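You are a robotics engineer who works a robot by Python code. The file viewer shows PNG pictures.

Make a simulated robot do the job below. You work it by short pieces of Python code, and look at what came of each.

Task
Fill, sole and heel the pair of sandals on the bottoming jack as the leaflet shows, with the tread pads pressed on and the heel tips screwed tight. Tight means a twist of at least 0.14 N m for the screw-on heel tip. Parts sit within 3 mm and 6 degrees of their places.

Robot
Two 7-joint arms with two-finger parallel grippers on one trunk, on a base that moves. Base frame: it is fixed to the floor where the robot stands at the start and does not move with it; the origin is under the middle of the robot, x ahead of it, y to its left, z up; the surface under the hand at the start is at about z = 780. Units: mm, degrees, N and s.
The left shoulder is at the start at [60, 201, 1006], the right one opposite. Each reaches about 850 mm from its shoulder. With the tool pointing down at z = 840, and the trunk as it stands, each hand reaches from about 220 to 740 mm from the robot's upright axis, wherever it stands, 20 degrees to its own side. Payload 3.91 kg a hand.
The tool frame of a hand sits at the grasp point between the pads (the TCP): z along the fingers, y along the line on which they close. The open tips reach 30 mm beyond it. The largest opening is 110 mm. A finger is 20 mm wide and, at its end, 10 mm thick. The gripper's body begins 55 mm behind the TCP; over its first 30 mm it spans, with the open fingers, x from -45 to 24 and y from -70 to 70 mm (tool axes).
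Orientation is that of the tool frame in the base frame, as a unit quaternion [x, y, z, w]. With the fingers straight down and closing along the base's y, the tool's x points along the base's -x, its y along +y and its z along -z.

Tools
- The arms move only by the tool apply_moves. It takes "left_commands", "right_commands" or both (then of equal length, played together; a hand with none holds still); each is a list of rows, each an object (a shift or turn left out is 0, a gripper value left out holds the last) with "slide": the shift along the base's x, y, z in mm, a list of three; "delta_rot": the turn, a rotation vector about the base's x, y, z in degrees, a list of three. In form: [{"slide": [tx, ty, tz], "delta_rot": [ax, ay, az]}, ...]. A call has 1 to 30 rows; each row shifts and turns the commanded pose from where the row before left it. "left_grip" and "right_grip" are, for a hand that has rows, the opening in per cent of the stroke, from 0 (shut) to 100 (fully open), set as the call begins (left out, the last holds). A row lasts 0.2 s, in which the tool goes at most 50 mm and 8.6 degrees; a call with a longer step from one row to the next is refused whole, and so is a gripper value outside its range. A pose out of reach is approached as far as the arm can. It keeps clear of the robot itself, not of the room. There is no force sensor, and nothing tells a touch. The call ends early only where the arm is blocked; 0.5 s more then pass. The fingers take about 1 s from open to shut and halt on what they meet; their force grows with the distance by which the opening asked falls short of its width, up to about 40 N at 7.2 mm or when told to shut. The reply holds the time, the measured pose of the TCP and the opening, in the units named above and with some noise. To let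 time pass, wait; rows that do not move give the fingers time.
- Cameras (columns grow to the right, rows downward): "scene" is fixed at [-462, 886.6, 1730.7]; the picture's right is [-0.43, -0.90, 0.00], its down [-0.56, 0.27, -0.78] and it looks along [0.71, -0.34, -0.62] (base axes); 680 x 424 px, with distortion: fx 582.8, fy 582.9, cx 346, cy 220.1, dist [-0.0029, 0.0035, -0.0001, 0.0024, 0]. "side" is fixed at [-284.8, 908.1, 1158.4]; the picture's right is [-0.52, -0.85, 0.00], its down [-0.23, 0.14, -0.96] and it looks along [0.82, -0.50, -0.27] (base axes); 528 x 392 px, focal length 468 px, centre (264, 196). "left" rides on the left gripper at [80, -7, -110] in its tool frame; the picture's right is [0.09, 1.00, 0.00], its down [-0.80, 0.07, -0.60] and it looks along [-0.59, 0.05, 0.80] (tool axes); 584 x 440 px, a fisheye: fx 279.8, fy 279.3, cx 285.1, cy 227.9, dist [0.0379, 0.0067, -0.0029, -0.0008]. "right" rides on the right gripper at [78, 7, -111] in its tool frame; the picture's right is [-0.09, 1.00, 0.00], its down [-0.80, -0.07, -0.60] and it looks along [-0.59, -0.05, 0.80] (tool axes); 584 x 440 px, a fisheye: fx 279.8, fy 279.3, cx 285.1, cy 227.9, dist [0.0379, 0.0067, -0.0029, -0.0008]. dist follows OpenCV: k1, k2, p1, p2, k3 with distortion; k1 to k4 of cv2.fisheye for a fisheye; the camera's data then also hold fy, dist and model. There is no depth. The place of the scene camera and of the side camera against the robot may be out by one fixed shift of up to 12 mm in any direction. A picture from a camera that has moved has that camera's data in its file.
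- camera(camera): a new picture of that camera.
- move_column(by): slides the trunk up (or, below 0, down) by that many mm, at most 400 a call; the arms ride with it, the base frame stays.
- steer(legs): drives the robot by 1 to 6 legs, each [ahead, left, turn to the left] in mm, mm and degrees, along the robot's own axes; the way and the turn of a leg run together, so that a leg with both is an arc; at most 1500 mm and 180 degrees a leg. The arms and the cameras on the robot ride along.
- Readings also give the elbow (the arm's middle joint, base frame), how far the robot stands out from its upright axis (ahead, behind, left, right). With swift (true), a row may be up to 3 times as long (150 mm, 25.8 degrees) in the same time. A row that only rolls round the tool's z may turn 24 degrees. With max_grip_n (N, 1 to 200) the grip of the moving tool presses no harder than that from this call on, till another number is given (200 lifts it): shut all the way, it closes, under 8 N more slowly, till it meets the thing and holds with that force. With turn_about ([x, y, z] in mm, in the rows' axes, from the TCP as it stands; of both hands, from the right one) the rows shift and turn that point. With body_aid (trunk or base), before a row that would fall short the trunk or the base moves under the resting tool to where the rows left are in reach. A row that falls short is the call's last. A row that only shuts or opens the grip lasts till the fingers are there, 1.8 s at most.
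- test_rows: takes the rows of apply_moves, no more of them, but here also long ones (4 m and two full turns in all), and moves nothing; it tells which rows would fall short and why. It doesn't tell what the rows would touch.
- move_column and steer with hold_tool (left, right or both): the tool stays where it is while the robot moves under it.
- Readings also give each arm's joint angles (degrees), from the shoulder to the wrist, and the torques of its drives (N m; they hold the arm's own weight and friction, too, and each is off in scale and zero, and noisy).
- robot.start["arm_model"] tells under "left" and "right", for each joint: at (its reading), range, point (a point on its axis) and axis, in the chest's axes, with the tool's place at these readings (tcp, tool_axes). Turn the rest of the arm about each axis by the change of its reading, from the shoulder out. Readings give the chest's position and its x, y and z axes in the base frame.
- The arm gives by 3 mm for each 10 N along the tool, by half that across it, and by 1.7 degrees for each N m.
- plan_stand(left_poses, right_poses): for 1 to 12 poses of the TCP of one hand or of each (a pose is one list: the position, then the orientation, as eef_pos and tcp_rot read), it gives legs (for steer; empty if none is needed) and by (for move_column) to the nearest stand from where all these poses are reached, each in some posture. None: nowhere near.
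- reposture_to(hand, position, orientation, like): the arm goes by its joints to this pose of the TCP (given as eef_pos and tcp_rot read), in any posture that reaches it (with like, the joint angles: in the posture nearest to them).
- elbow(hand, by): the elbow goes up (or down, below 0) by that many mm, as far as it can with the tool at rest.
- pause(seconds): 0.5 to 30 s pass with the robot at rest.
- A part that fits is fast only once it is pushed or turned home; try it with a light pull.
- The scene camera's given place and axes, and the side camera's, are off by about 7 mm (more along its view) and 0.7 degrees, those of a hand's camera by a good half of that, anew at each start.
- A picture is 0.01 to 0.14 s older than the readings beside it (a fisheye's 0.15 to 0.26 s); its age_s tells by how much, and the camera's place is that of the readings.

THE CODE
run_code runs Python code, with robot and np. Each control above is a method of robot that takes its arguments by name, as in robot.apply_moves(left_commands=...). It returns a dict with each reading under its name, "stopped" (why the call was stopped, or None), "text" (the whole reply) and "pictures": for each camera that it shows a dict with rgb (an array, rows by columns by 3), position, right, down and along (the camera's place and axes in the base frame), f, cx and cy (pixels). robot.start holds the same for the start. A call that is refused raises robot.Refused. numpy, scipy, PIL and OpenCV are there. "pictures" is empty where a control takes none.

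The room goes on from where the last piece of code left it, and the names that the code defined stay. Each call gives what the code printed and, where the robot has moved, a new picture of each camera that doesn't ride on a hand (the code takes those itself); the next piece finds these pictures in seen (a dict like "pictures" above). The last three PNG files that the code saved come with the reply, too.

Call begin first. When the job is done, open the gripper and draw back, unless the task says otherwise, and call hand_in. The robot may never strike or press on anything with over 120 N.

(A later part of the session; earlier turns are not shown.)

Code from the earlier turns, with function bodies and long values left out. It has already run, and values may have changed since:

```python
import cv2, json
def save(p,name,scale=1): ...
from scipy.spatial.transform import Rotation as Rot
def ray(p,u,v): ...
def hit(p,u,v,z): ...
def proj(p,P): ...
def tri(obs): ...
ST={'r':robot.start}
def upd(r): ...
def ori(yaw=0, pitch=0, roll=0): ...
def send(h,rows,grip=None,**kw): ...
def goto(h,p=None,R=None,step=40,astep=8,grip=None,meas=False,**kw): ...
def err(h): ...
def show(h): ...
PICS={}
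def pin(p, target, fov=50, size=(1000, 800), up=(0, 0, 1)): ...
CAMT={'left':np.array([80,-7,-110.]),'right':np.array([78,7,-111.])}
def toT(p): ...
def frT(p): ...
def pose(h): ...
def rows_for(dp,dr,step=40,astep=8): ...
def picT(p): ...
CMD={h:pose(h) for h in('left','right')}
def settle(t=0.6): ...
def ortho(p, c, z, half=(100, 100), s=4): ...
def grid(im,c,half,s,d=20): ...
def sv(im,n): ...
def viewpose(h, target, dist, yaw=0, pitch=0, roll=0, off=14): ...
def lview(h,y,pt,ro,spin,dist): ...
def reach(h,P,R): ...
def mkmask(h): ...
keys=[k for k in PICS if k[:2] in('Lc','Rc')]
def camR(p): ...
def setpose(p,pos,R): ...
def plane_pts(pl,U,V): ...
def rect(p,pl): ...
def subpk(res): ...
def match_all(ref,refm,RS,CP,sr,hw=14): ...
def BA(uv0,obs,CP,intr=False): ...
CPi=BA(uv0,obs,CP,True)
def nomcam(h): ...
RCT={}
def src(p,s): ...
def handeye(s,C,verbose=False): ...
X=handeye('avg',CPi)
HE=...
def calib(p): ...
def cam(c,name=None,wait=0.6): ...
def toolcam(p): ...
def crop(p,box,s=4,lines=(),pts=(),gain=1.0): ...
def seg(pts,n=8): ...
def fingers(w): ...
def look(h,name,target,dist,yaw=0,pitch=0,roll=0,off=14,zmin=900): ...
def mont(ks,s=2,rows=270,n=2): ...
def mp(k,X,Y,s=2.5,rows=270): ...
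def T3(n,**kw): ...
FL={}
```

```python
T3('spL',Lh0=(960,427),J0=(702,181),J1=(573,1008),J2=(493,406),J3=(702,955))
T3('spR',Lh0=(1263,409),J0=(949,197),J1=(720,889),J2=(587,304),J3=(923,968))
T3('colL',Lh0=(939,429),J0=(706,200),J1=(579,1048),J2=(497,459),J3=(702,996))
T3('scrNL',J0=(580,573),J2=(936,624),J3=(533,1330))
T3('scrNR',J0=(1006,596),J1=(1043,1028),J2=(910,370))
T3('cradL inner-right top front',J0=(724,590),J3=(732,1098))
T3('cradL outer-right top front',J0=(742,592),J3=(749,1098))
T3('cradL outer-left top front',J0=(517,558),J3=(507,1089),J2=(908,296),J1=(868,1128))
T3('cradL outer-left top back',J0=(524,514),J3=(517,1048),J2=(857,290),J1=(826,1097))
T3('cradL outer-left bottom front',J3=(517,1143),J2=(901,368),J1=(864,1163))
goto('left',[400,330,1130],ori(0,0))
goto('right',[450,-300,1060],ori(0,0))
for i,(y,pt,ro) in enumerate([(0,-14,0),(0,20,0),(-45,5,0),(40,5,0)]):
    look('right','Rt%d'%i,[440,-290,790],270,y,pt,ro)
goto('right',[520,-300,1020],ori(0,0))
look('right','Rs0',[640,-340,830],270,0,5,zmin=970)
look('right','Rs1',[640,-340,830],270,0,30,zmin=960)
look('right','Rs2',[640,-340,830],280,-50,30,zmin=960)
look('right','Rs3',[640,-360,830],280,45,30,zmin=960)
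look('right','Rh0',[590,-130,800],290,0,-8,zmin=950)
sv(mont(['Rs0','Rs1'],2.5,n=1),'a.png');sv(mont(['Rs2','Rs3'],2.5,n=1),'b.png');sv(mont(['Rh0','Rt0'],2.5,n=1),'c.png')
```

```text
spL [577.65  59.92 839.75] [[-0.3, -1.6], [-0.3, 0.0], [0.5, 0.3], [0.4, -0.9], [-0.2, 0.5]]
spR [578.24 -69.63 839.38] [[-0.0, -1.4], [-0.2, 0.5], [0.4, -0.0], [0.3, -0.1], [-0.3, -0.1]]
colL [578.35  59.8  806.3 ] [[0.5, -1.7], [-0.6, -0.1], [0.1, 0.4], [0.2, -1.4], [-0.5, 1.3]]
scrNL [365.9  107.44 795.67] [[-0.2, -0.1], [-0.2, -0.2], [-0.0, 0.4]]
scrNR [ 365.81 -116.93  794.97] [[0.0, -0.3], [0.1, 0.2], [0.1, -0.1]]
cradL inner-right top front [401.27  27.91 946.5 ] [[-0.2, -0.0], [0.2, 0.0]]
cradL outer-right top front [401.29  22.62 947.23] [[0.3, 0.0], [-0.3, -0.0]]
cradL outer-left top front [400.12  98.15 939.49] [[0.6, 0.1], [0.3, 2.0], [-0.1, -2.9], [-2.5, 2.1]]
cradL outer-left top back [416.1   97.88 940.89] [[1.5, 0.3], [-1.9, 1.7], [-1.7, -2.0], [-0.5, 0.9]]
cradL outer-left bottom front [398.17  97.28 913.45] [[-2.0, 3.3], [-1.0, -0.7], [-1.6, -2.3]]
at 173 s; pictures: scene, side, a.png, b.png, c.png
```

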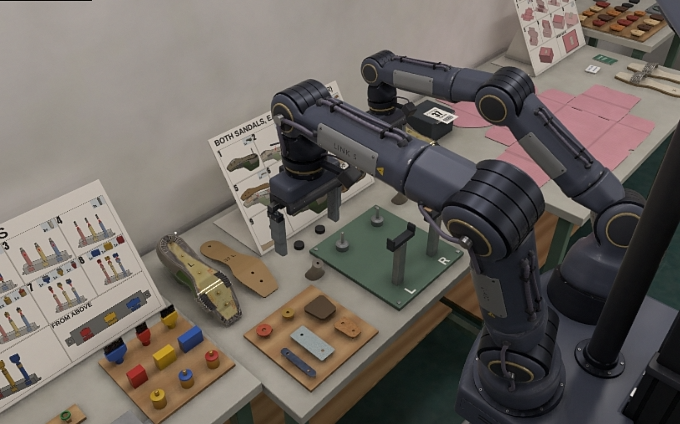

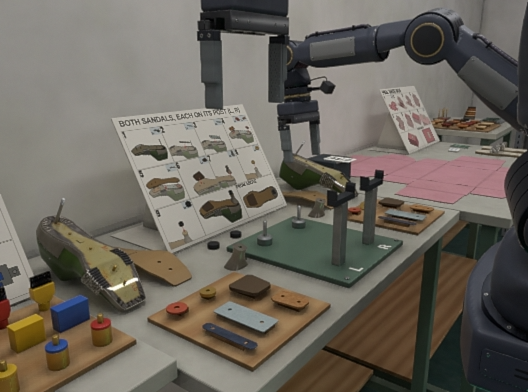

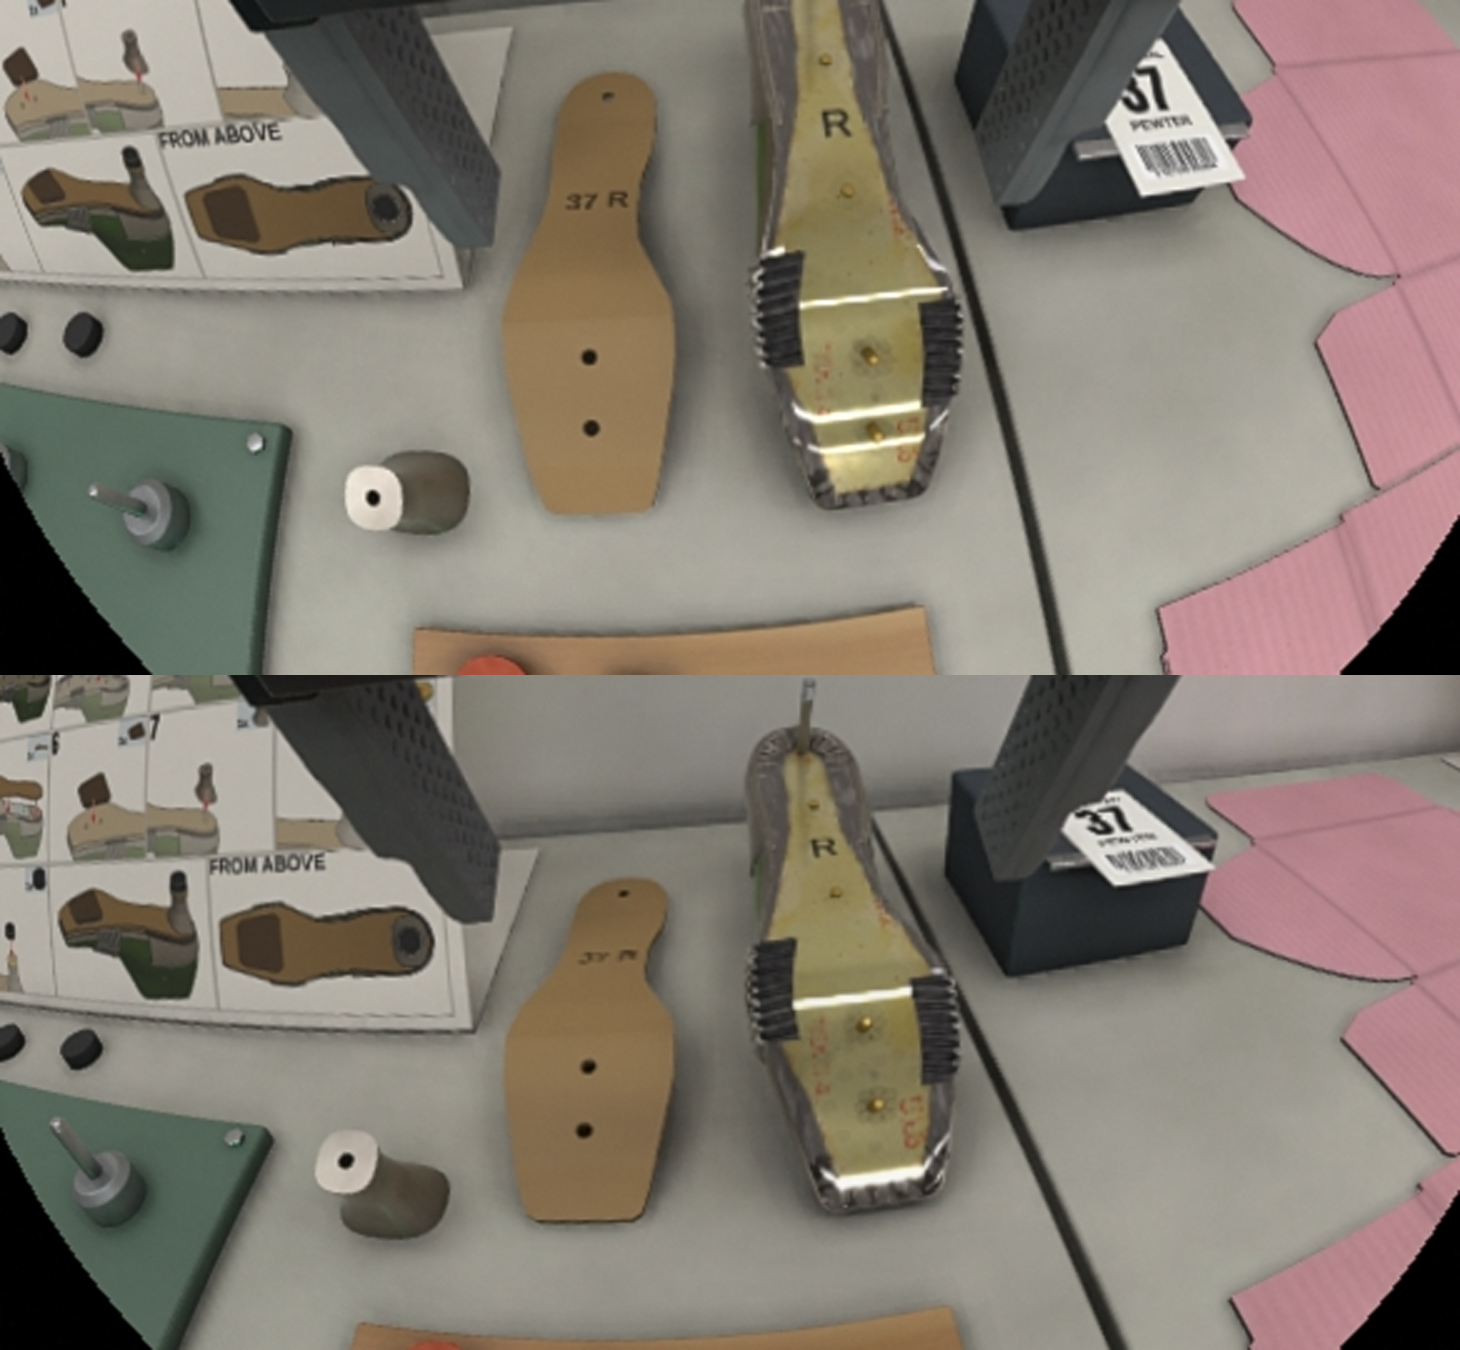

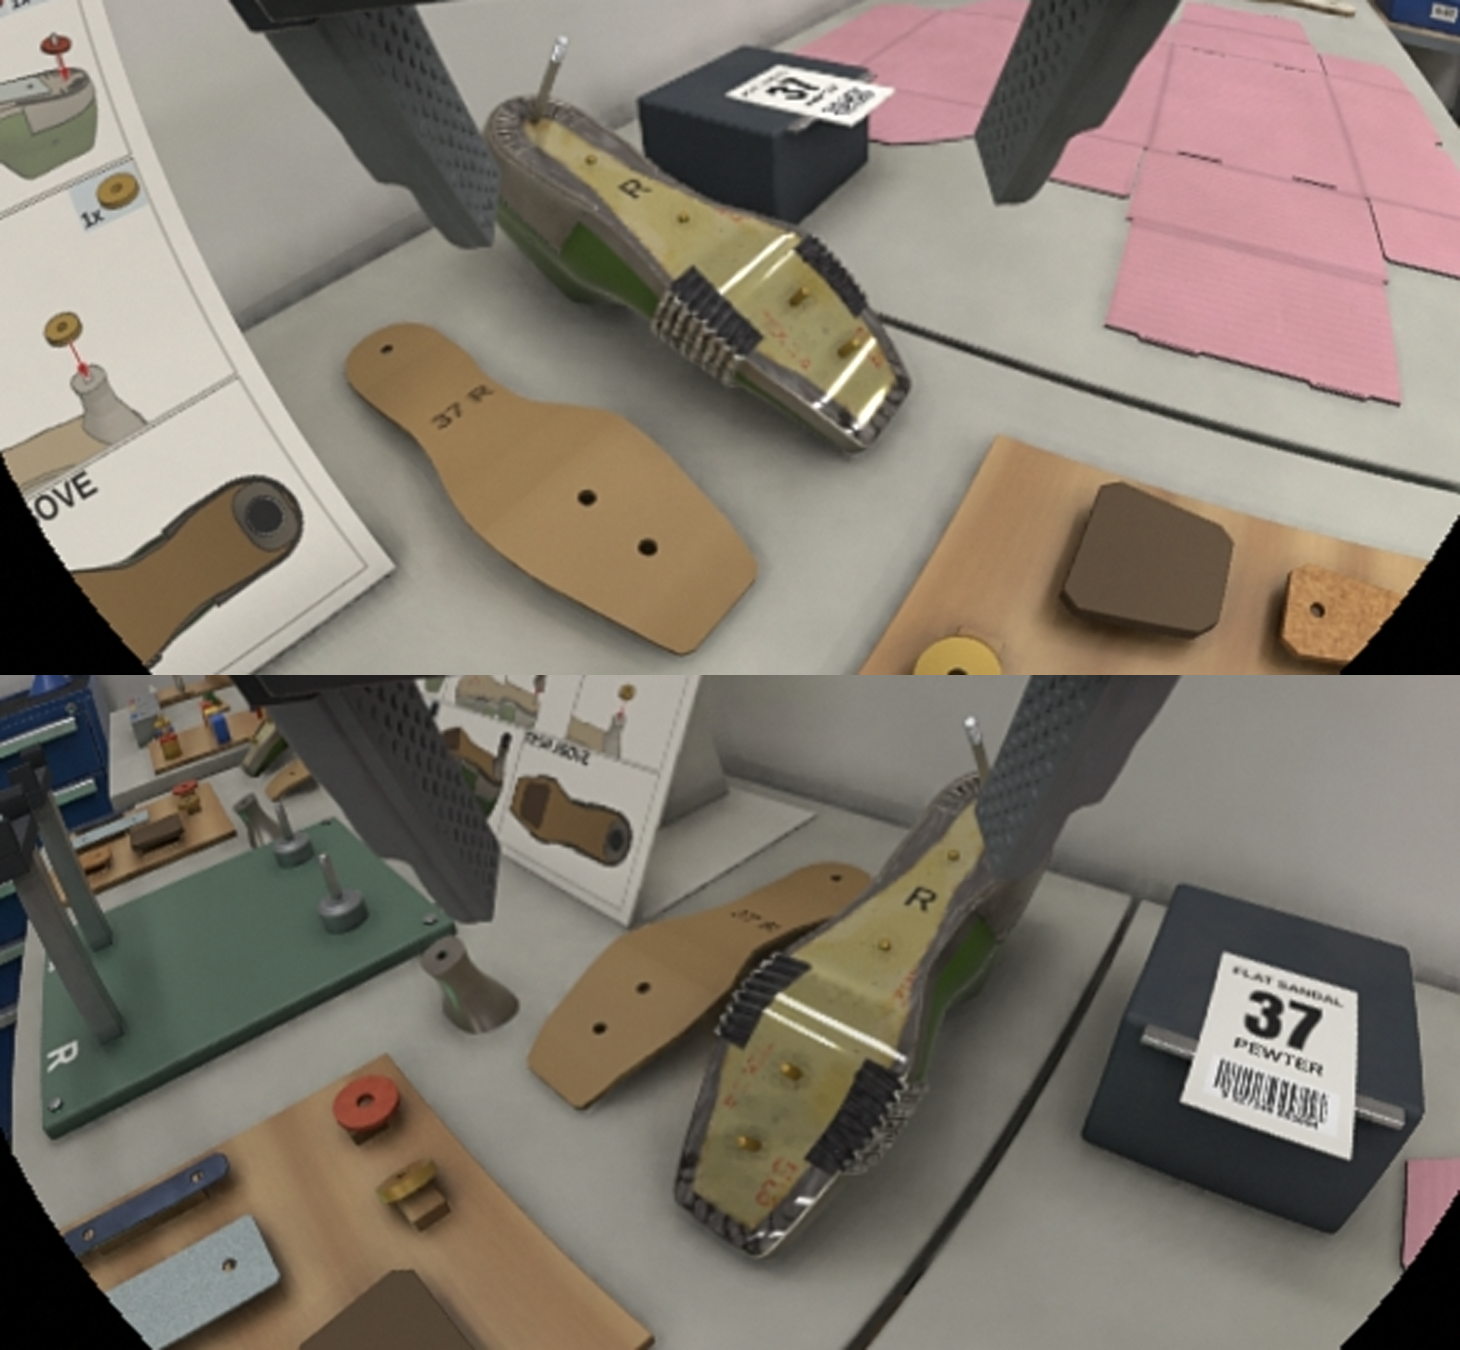

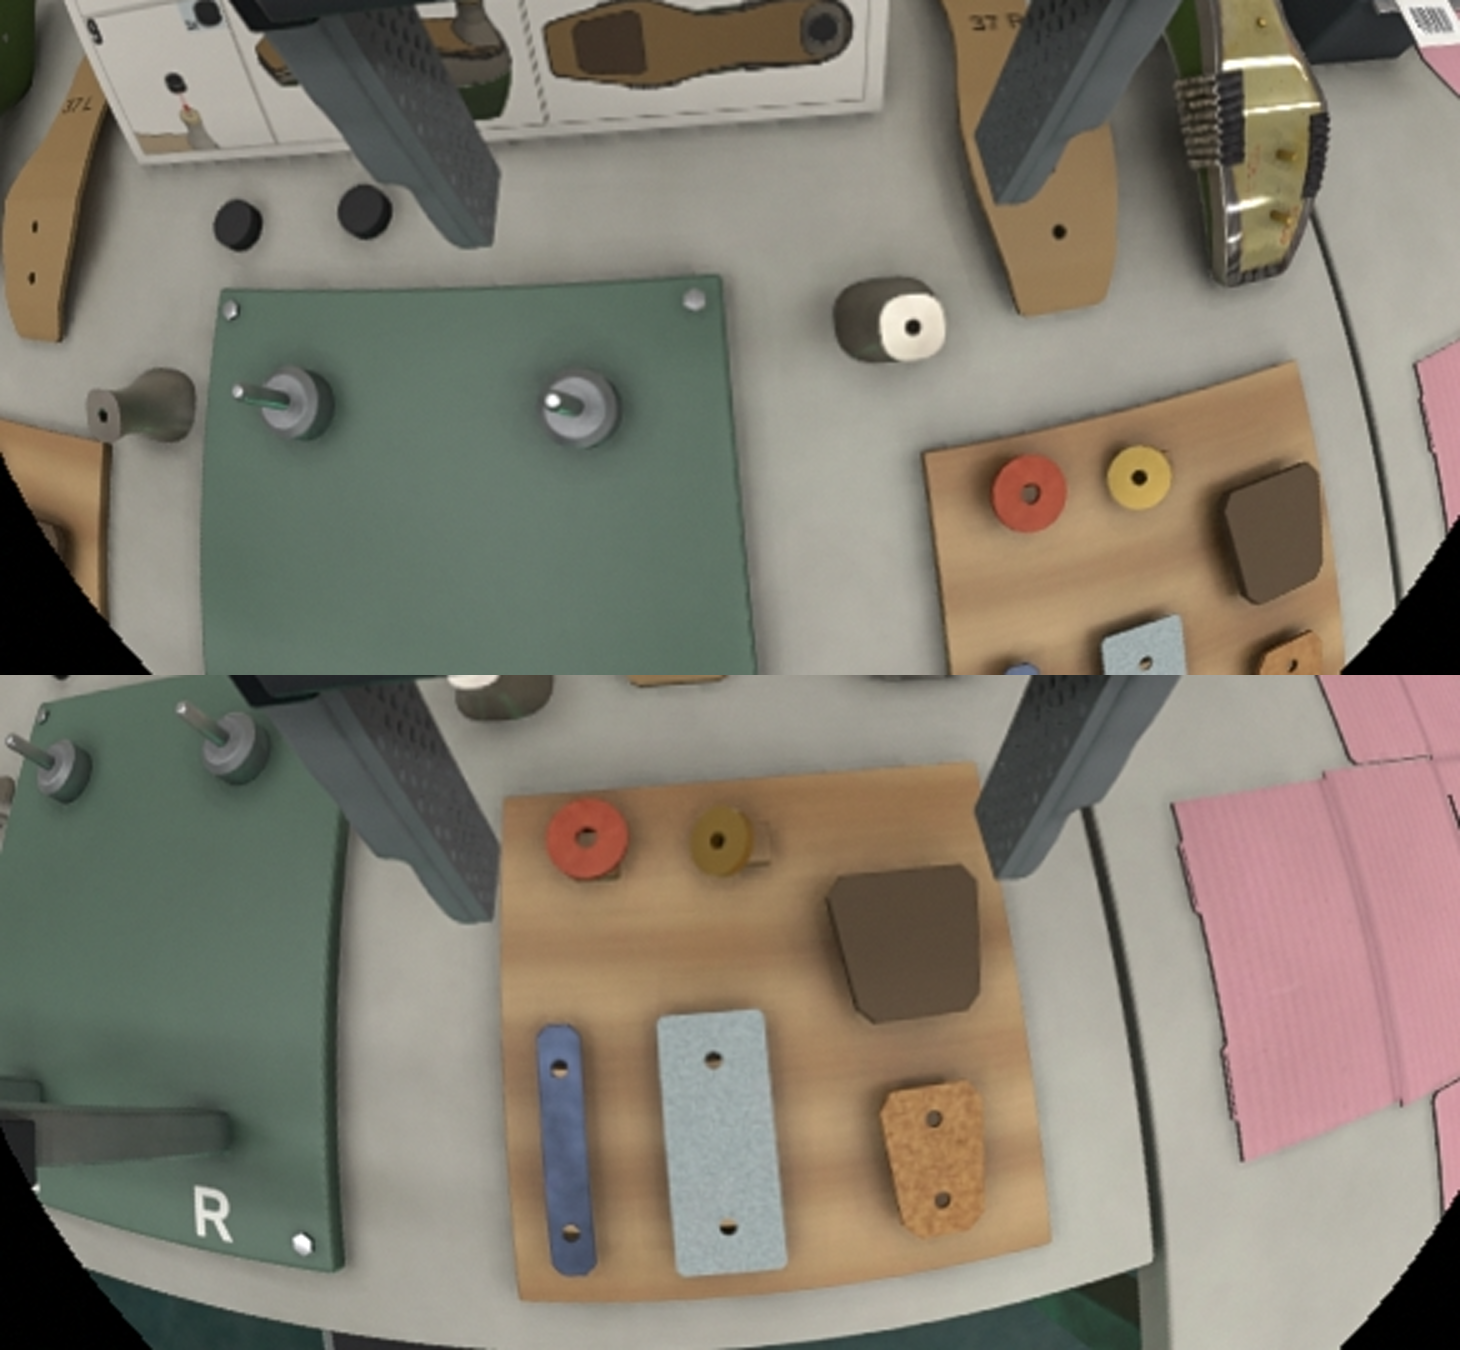

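```python
FR={}
FR['rodtop']=T3('rodtop',Rs2=(561,40),Rs3=(969,721),Rs1=(809,682))
FR['rodbase']=T3('rodbase',Rs1=(804,755),Rs2=(537,118))
FR['w2']=T3('w2',Rs0=(825,60),Rs1=(813,805),Rs2=(591,159),Rs3=(953,855))
FR['w1']=T3('w1',Rs0=(847,191),Rs1=(836,892),Rs2=(684,217),Rs3=(884,944))
FR['f2']=T3('f2',Rs0=(872,357),Rs1=(865,1024),Rs2=(804,292),Rs3=(786,1068))
FR['f1']=T3('f1',Rs0=(879,437),Rs1=(877,1105),Rs2=(858,343),Rs3=(743,1141))
T3('s2',Rs0=(589,357),Rs1=(588,1066),Rs2=(587,497),Rs3=(643,988))
T3('s1',Rs0=(591,428),Rs1=(584,1130),Rs2=(648,547),Rs3=(599,1028),Rh0=(1059,232))
T3('s3',Rs0=(608,96),Rs1=(623,893),Rs2=(387,348),Rs3=(836,878))
T3('heel',Rs0=(373,497),Rs1=(346,1160),Rs3=(441,955),Rh0=(913,327))
T3('spR',Rs0=(94,490),Rs1=(56,1123),Rs3=(324,856),Rh0=(553,401),Rt0=(182,708))
T3('spL',Rs3=(281,804),Rh0=(238,391),Rt0=(11,739))
def planeview(p,o,u,v,half,s=4):
    U,V=np.meshgrid(np.arange(int(2*half[0]*s))/s-half[0],half[1]-np.arange(int(2*half[1]*s))/s)
    m=proj(p,np.array(o,float)+U[...,None]*np.array(u,float)+V[...,None]*np.array(v,float)).astype(np.float32)
    return cv2.remap(p['rgb'],m[...,0],m[...,1],cv2.INTER_CUBIC)
def ticks(im,half,s,d=20,o=(0,0)):
    im=im.copy()
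    for a in np.arange(np.ceil((o[0]-half[0])/d)*d,o[0]+half[0],d):
        x=int(round((a-o[0]+half[0])*s));cv2.line(im,(x,0),(x,10),(255,255,0),1);cv2.putText(im,'%d'%a,(x-12,22),0,0.4,(255,255,0),1)
        for b in np.arange(np.ceil((o[1]-half[1])/d)*d,o[1]+half[1],d):
            y=int(round((o[1]+half[1]-b)*s));cv2.circle(im,(x,y),1,(255,255,0),-1)
    for b in np.arange(np.ceil((o[1]-half[1])/d)*d,o[1]+half[1],d):
        y=int(round((o[1]+half[1]-b)*s));cv2.line(im,(0,y),(10,y),(255,255,0),1);cv2.putText(im,'%d'%b,(12,y+4),0,0.4,(255,255,0),1)
    return im
th=np.radians(33.8);lu=np.array([np.cos(th),0,np.sin(th)]);lw=np.array([-np.sin(th),0,np.cos(th)])
for F_ in(FL,FR):
    print({k:np.round([(v-F_['f2'])@lu,(v-F_['f2'])[1],(v-F_['f2'])@lw],1).tolist() for k,v in F_.items()})
ims=[]
for k,F_,off in(('J2',FR,25),('Rs2',FR,28),('Ls2',FL,-28)):
    ims.append(ticks(planeview(PICS[k],F_['f2']+lu*70-lw*55+[0,off,0],lu,lw,(150,85),3),(150,85),3,o=(70,-55)))
sv(np.vstack(ims),'a.png')
print(PICS['Lc7']['position'],PICS['Lc5']['position'])
sv(mont(['Lc5','Lc6','Rc5','Rc6','Lc1','Lc2'],1.5),'b.png')
```

```text
rodtop [ 764.86 -389.06  930.91] [[-0.2, 0.3], [-0.2, -0.9], [0.5, 0.5]]
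rodbase [ 799.97 -391.76  880.54] [[-0.1, 0.7], [-0.2, -0.7]]
w2 [ 757.13 -389.73  870.76] [[0.7, 0.3], [-0.2, 0.2], [-0.1, 0.4], [0.1, -0.8]]
w1 [ 698.75 -389.82  857.93] [[0.6, 0.3], [0.2, 0.0], [-0.0, 0.7], [0.1, -1.1]]
f2 [ 636.6  -389.88  841.42] [[0.9, -0.5], [-0.3, 0.8], [0.2, 0.4], [0.0, -0.9]]
f1 [ 611.43 -390.25  824.92] [[1.1, -0.2], [-0.8, 0.4], [0.7, 0.7], [0.6, -1.2]]
s2 [ 661.13 -280.92  804.11] [[0.9, 0.3], [-0.3, 0.0], [-0.2, 0.5], [0.1, -0.5]]
s1 [ 631.68 -280.95  797.96] [[0.9, -0.0], [-0.1, 0.0], [-0.3, 0.4], [0.2, -0.7], [-0.0, 0.6]]
s3 [ 825.04 -280.84  785.76] [[0.7, 0.1], [-0.2, 0.2], [-0.2, 0.3], [-0.0, -0.6]]
heel [ 595.91 -200.56  821.66] [[0.8, -0.2], [-0.4, -0.0], [-0.0, -0.3], [-0.2, 0.4]]
spR [577.97 -71.37 840.67] [[0.7, 0.1], [-0.4, 0.4], [0.5, -0.3], [0.1, 0.7], [-0.6, -0.3]]
spL [578.92  59.01 839.2 ] [[0.9, -0.2], [-0.0, 1.5], [-0.4, 0.1]]
{'rodtop': [156.9, 0.0, 0.5], 'rodbase': [155.8, -0.3, -56.5], 'w2': [116.4, 0.5, -43.8], 'w1': [60.9, 0.4, -22.0], 'f2': [0.0, 0.0, 0.0], 'f1': [-29.5, 0.3, -0.2]}
{'rodtop': [156.4, 0.8, 3.0], 'rodbase': [157.5, -1.9, -58.4], 'w2': [116.5, 0.2, -42.7], 'w1': [60.8, 0.1, -20.9], 'f2': [0.0, 0.0, 0.0], 'f1': [-30.1, -0.4, 0.3]}
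[ 592.49    3.39 1125.72] [ 549.15   89.99 1078.77]
at 173 s; pictures: a.png, b.png
```

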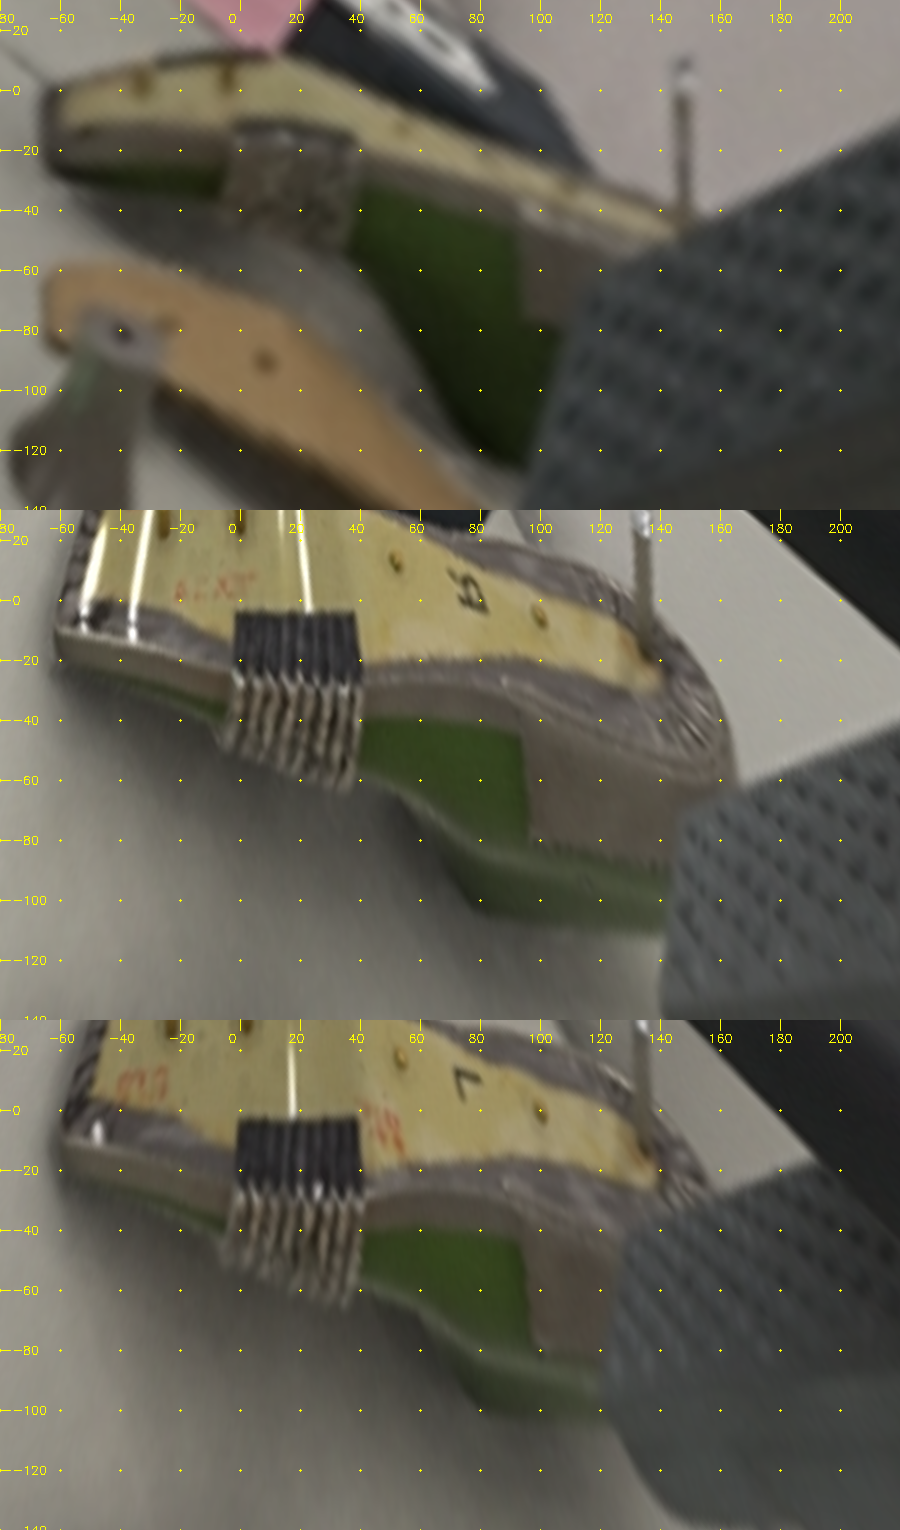

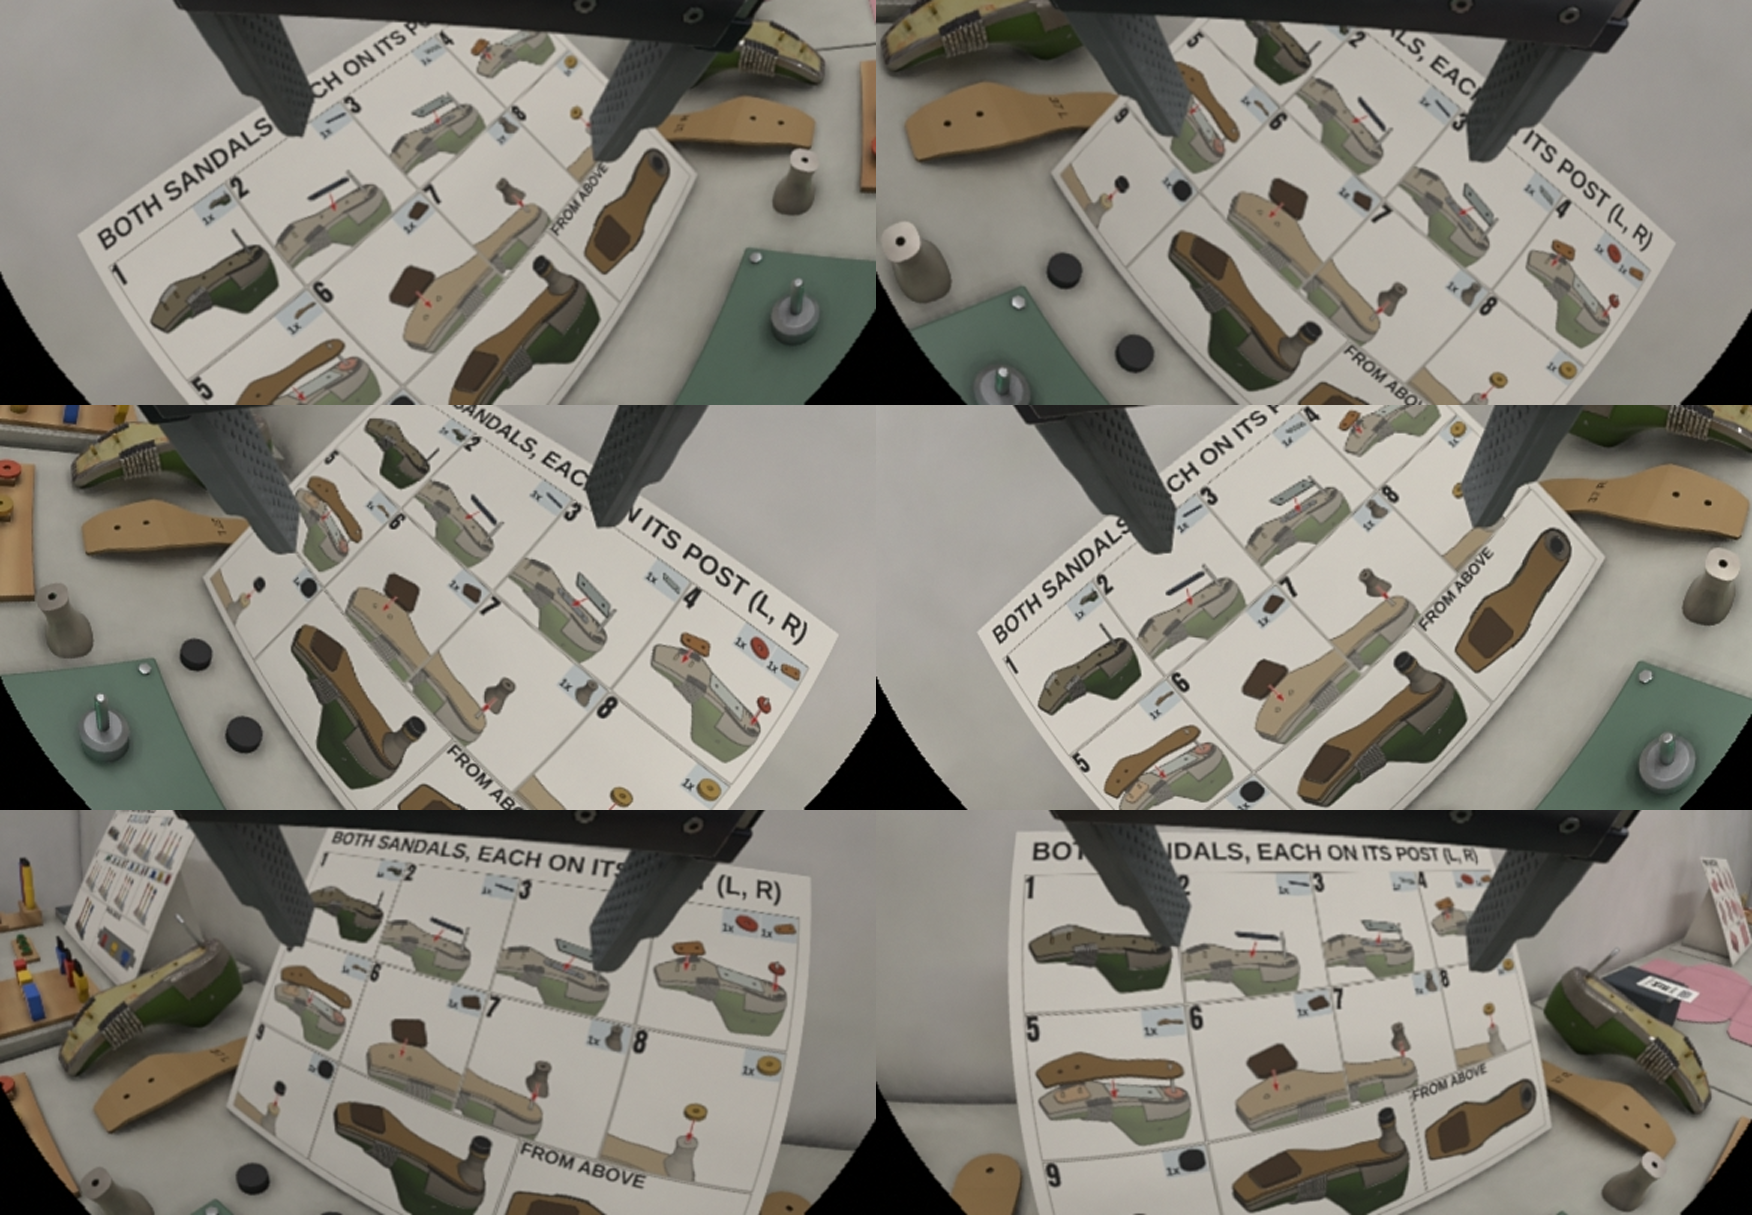

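```python
T3('nb leaflet corner',Ls0=(535,238),Ls1=(545,970),Ls2=(745,243))
T3('nb table',Ls1=(650,810),Ls2=(900,121))
T3('box near-left bottom',Rs0=(1010,228),Rs1=(1008,975),Rs3=(1083,1135))
T3('box near-left top',Rs1=(1020,862),Rs3=(1125,1020),Rs2=(775,148))
print(hit(*mp('Ls1',560,720),1000))
def meas(h):
    p=cam(h); return p['T'],p
def fine(h,n=2,tol=0.5,rot=True,verbose=True):
    for i in range(n+1):
        (P,R),p=meas(h); e=P-CMD[h][0]; er=(R*CMD[h][1].inv()).as_rotvec(degrees=True)
        if i==n or (np.linalg.norm(e)<tol*1.5 and np.linalg.norm(er)<0.25): break
        send(h,rows_for(-e,-er if rot else 0*er))
    if verbose: print(h,'fine err',e,er)
    return p
def grip(h,w,force=None,wait=True):
    kw={} if force is None else {'max_grip_n':force}
    r=send(h,[{}],grip=np.clip(w/110*100,0,100),**kw); return r[h+'_gripper_width']
goto('right',[480,-200,1100],ori(0,0))
goto('right',[400,-330,1130],ori(0,0))
GL=FL['f2']+lu*100-lw*49;GL[1]=381.2;RG=ori(0,33.8)
print(GL)
print(reach('left',GL+lw*100,RG))
goto('left',GL+lw*110,RG,grip=80); p=fine('left')
sv(crop(p,(90,0,490,270),3.5,[seg([GL+[0,y,0]+lu*x-lw*30 for x,y in((10,-44),(-10,-44))]),seg([GL+[0,y,0]+lu*x-lw*30 for x,y in((10,44),(-10,44))])],list(FL.values()))[::-1,::-1].copy(),'a.png')
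```

```text
nb leaflet corner [713.55 462.32 808.6 ] [[-0.4, -0.1], [0.6, 1.4], [0.3, -1.0]]
nb table [777.26 419.87 877.76] [[0.2, 7.0], [2.2, -6.5]]
box near-left bottom [ 713.97 -484.82  785.72] [[-0.0, 0.1], [0.3, 0.7], [0.3, -1.1]]
box near-left top [ 716.3  -483.76  849.14] [[-0.7, -1.9], [1.4, -1.7], [1.6, 2.5]]
[ 538.02  378.85 1000.  ]
[746.53 381.2  856.3 ]
(True, 'every row is in reach')
left fine err [-0.26  0.08  0.35] [ 0.09 -0.23  0.17]
at 182 s; pictures: scene, side, a.png
```

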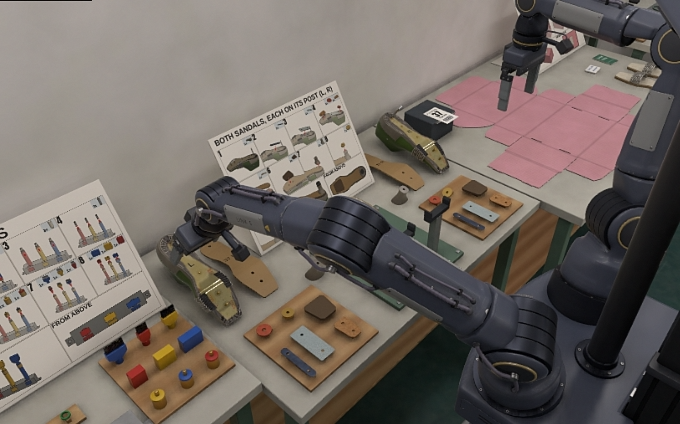

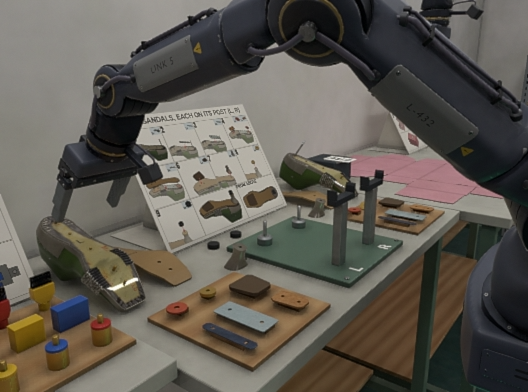

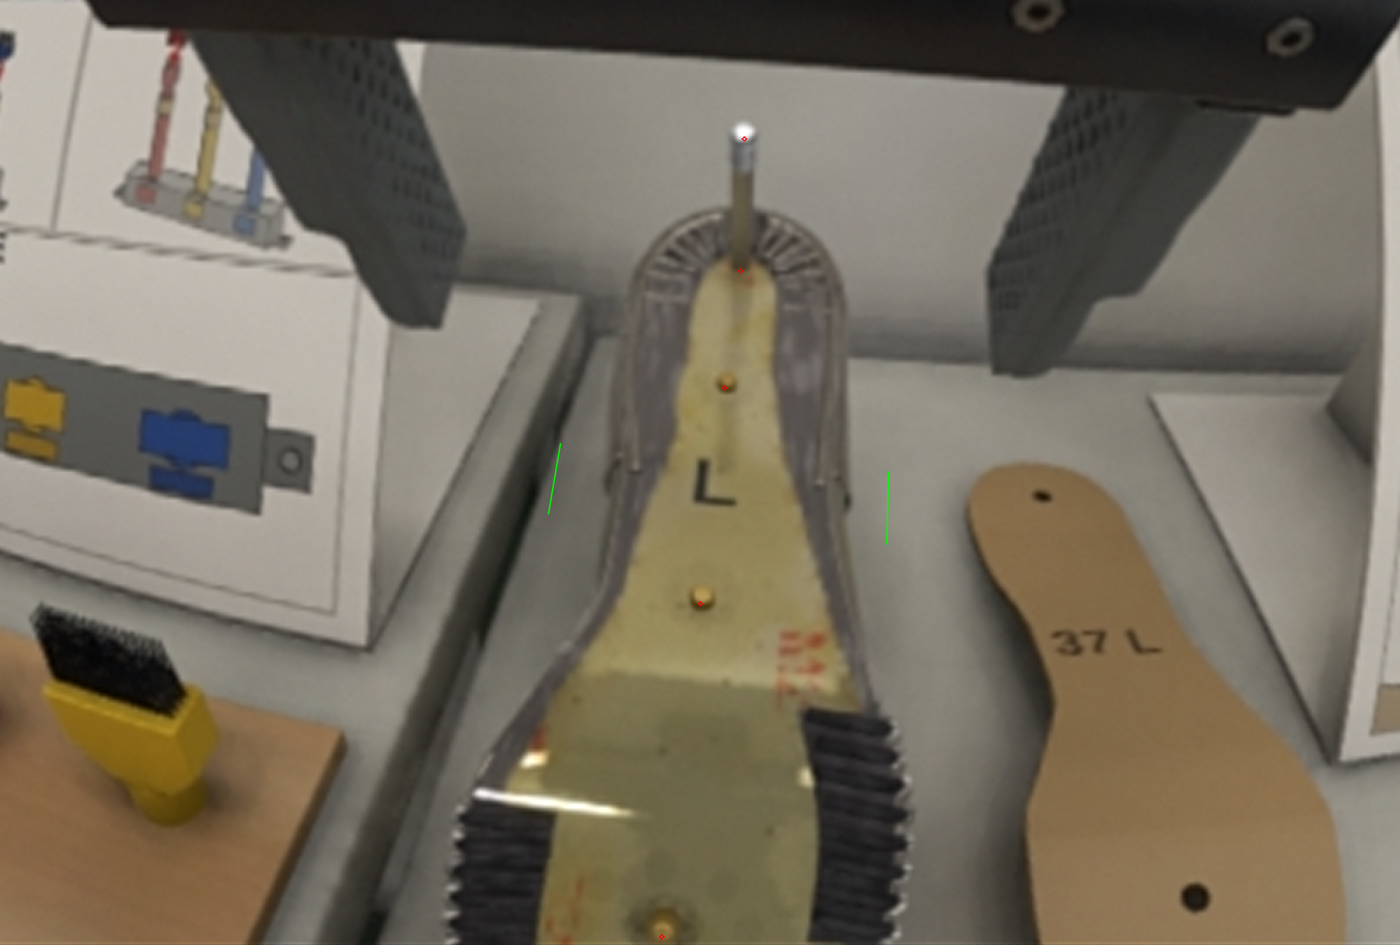

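```python
grip('left',78)
goto('left',GL+lw*40,RG,step=25); p=fine('left',1); 
goto('left',GL,RG,step=15); p0=cam('left','gL0'); print(p0['T'][0]-GL)
print(grip('left',0)); p1=cam('left','gL1'); print(p1['T'][0]-GL,p1['w'])
sv(np.vstack([crop(q,(90,0,490,270),2.5,[],list(FL.values()))[::-1,::-1] for q in(p0,p1)]),'a.png')
```

```text
left fine err [0.98 0.88 0.1 ] [-0.21 -0.36  0.35]
[0.86 0.24 0.78]
58.4
[1.23 0.21 0.79] 58.4
at 189 s; pictures: scene, side, a.png
```

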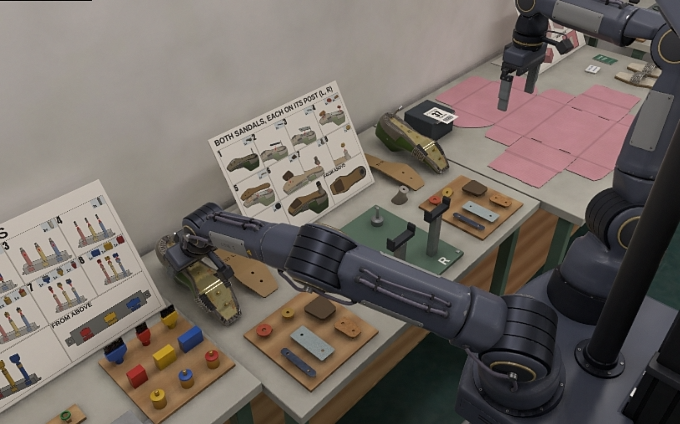

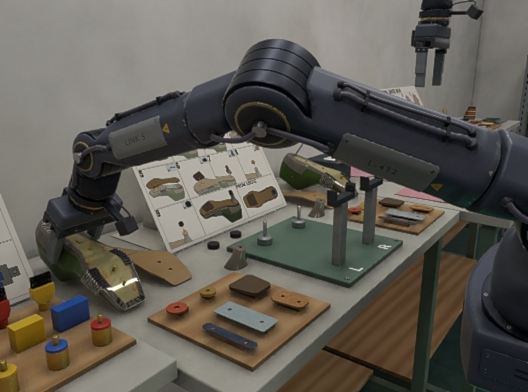

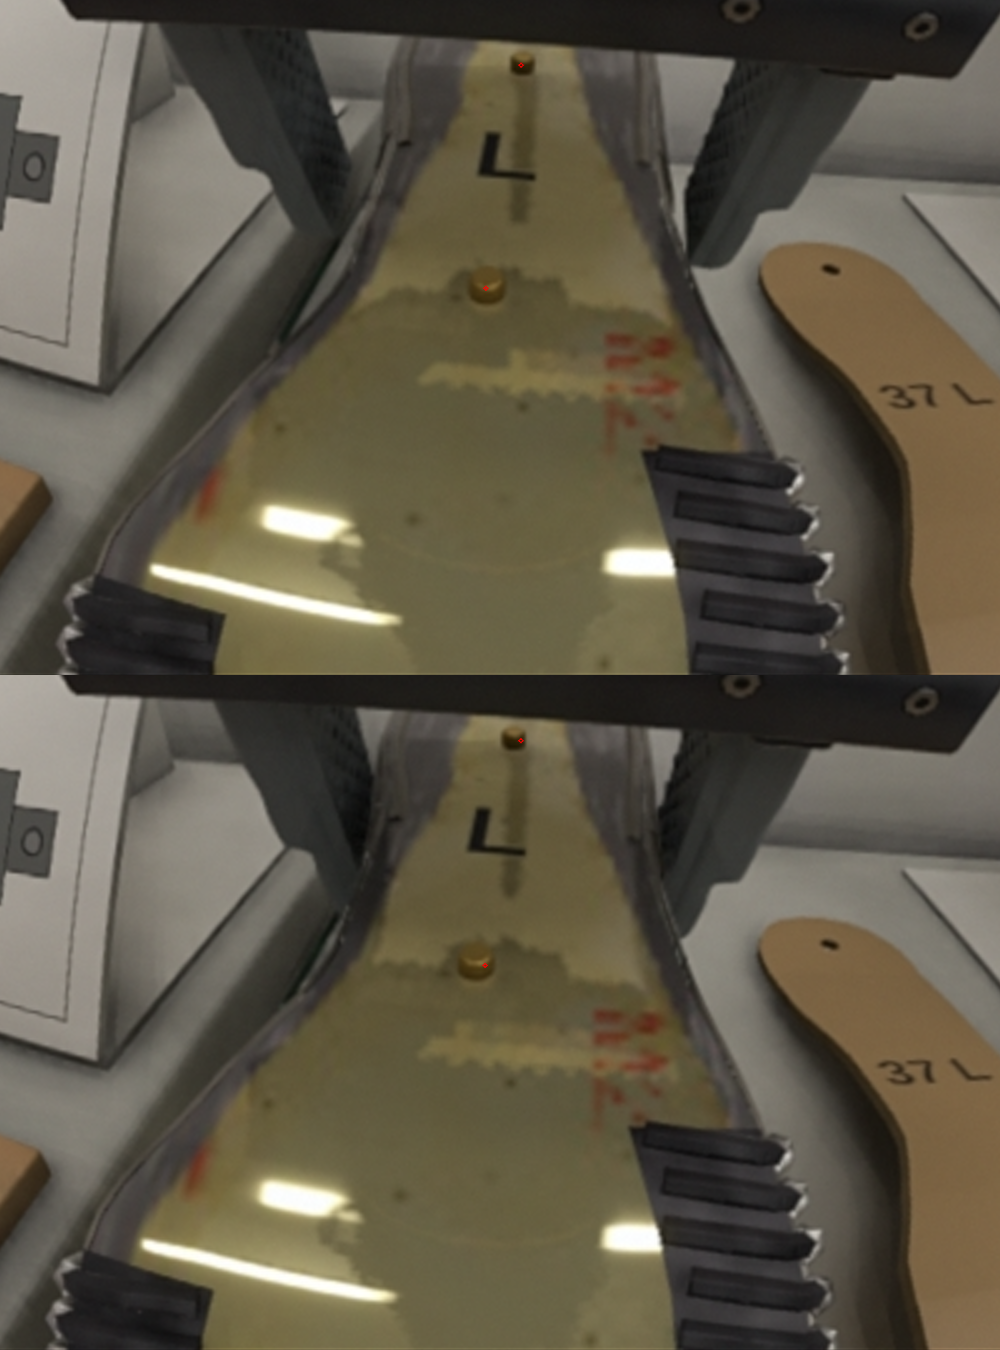

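```python
goto('left',GL+[0,0,25],RG,step=8); p2=cam('left','gL2',1.0); print(p2['w'],p2['T'][0]-CMD['left'][0])
sv(np.vstack([crop(q,(90,0,490,270),2.5)[::-1,::-1] for q in(p1,p2)]),'a.png')
```

```text
58.3 [1.08 1.23 0.91]
at 191 s; pictures: scene, side, a.png
```

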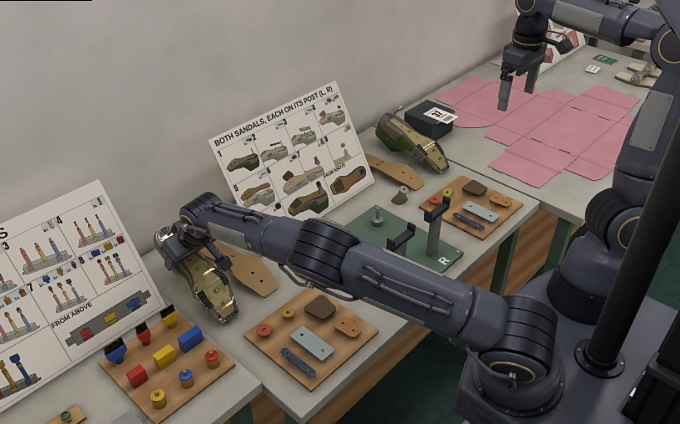

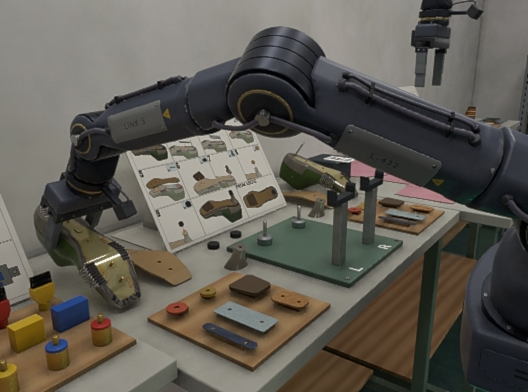

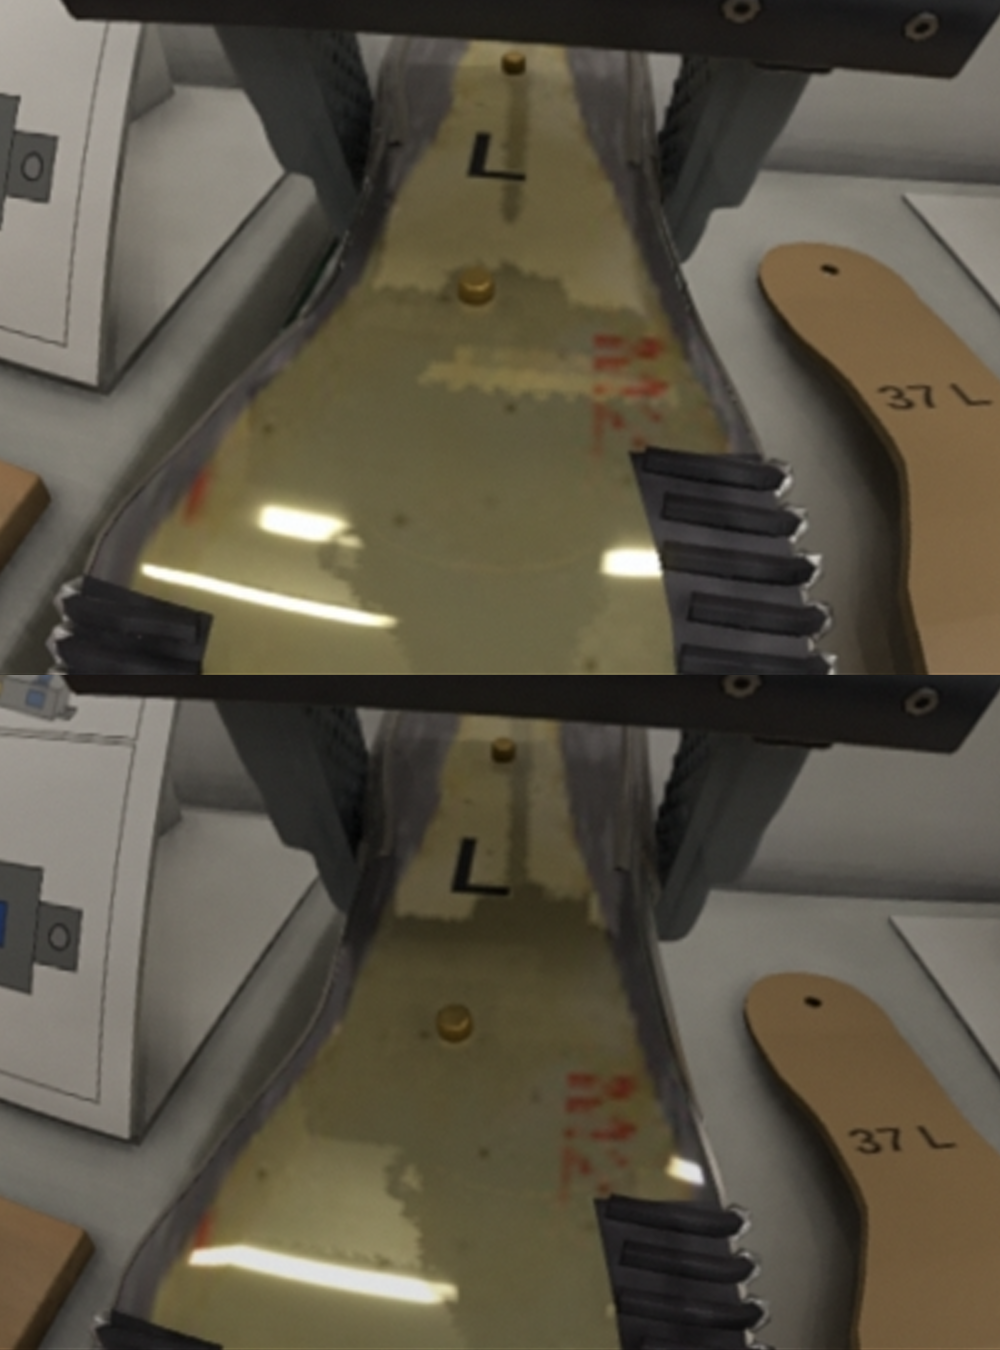

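```python
print(ST['r']['left_joint torques'])
goto('left',GL+[0,0,0.5],RG,step=4); p3=cam('left','gL3',0.6); print(ST['r']['left_joint torques'])
grip('left',78); p4=cam('left','gL4');print(ST['r']['left_joint torques'])
goto('left',GL+lw*90,RG,step=20)
sv(np.vstack([crop(q,(90,0,490,270),2.5,[],list(FL.values()))[::-1,::-1] for q in(p3,p4)]),'a.png')
P,Rr=viewpose('left',FL['f2']+lu*85-lw*35,190,0,33.8,0,off=5)
print(P); goto('left',P,Rr); p=cam('left','gL5')
im=planeview(p,FL['f2']+lu*85-lw*36,[0,-1,0],np.cos(np.radians(21))*lu-np.sin(np.radians(21))*lw,(60,100),5)
sv(ticks(im,(60,100),5,10,o=(0,0)),'b.png')
```

```text
[-8.97, -23.77, 3.68, -6.27, 0.21, -1.15, -0.06]
[-8.82, -23.94, 3.63, -6.05, 0.21, -1.24, -0.05]
[-7.75, -20.51, 2.54, -4.85, 0.19, -0.49, -0.05]
[734.89 388.11 960.76]
at 198 s; pictures: scene, side, a.png, b.png
```

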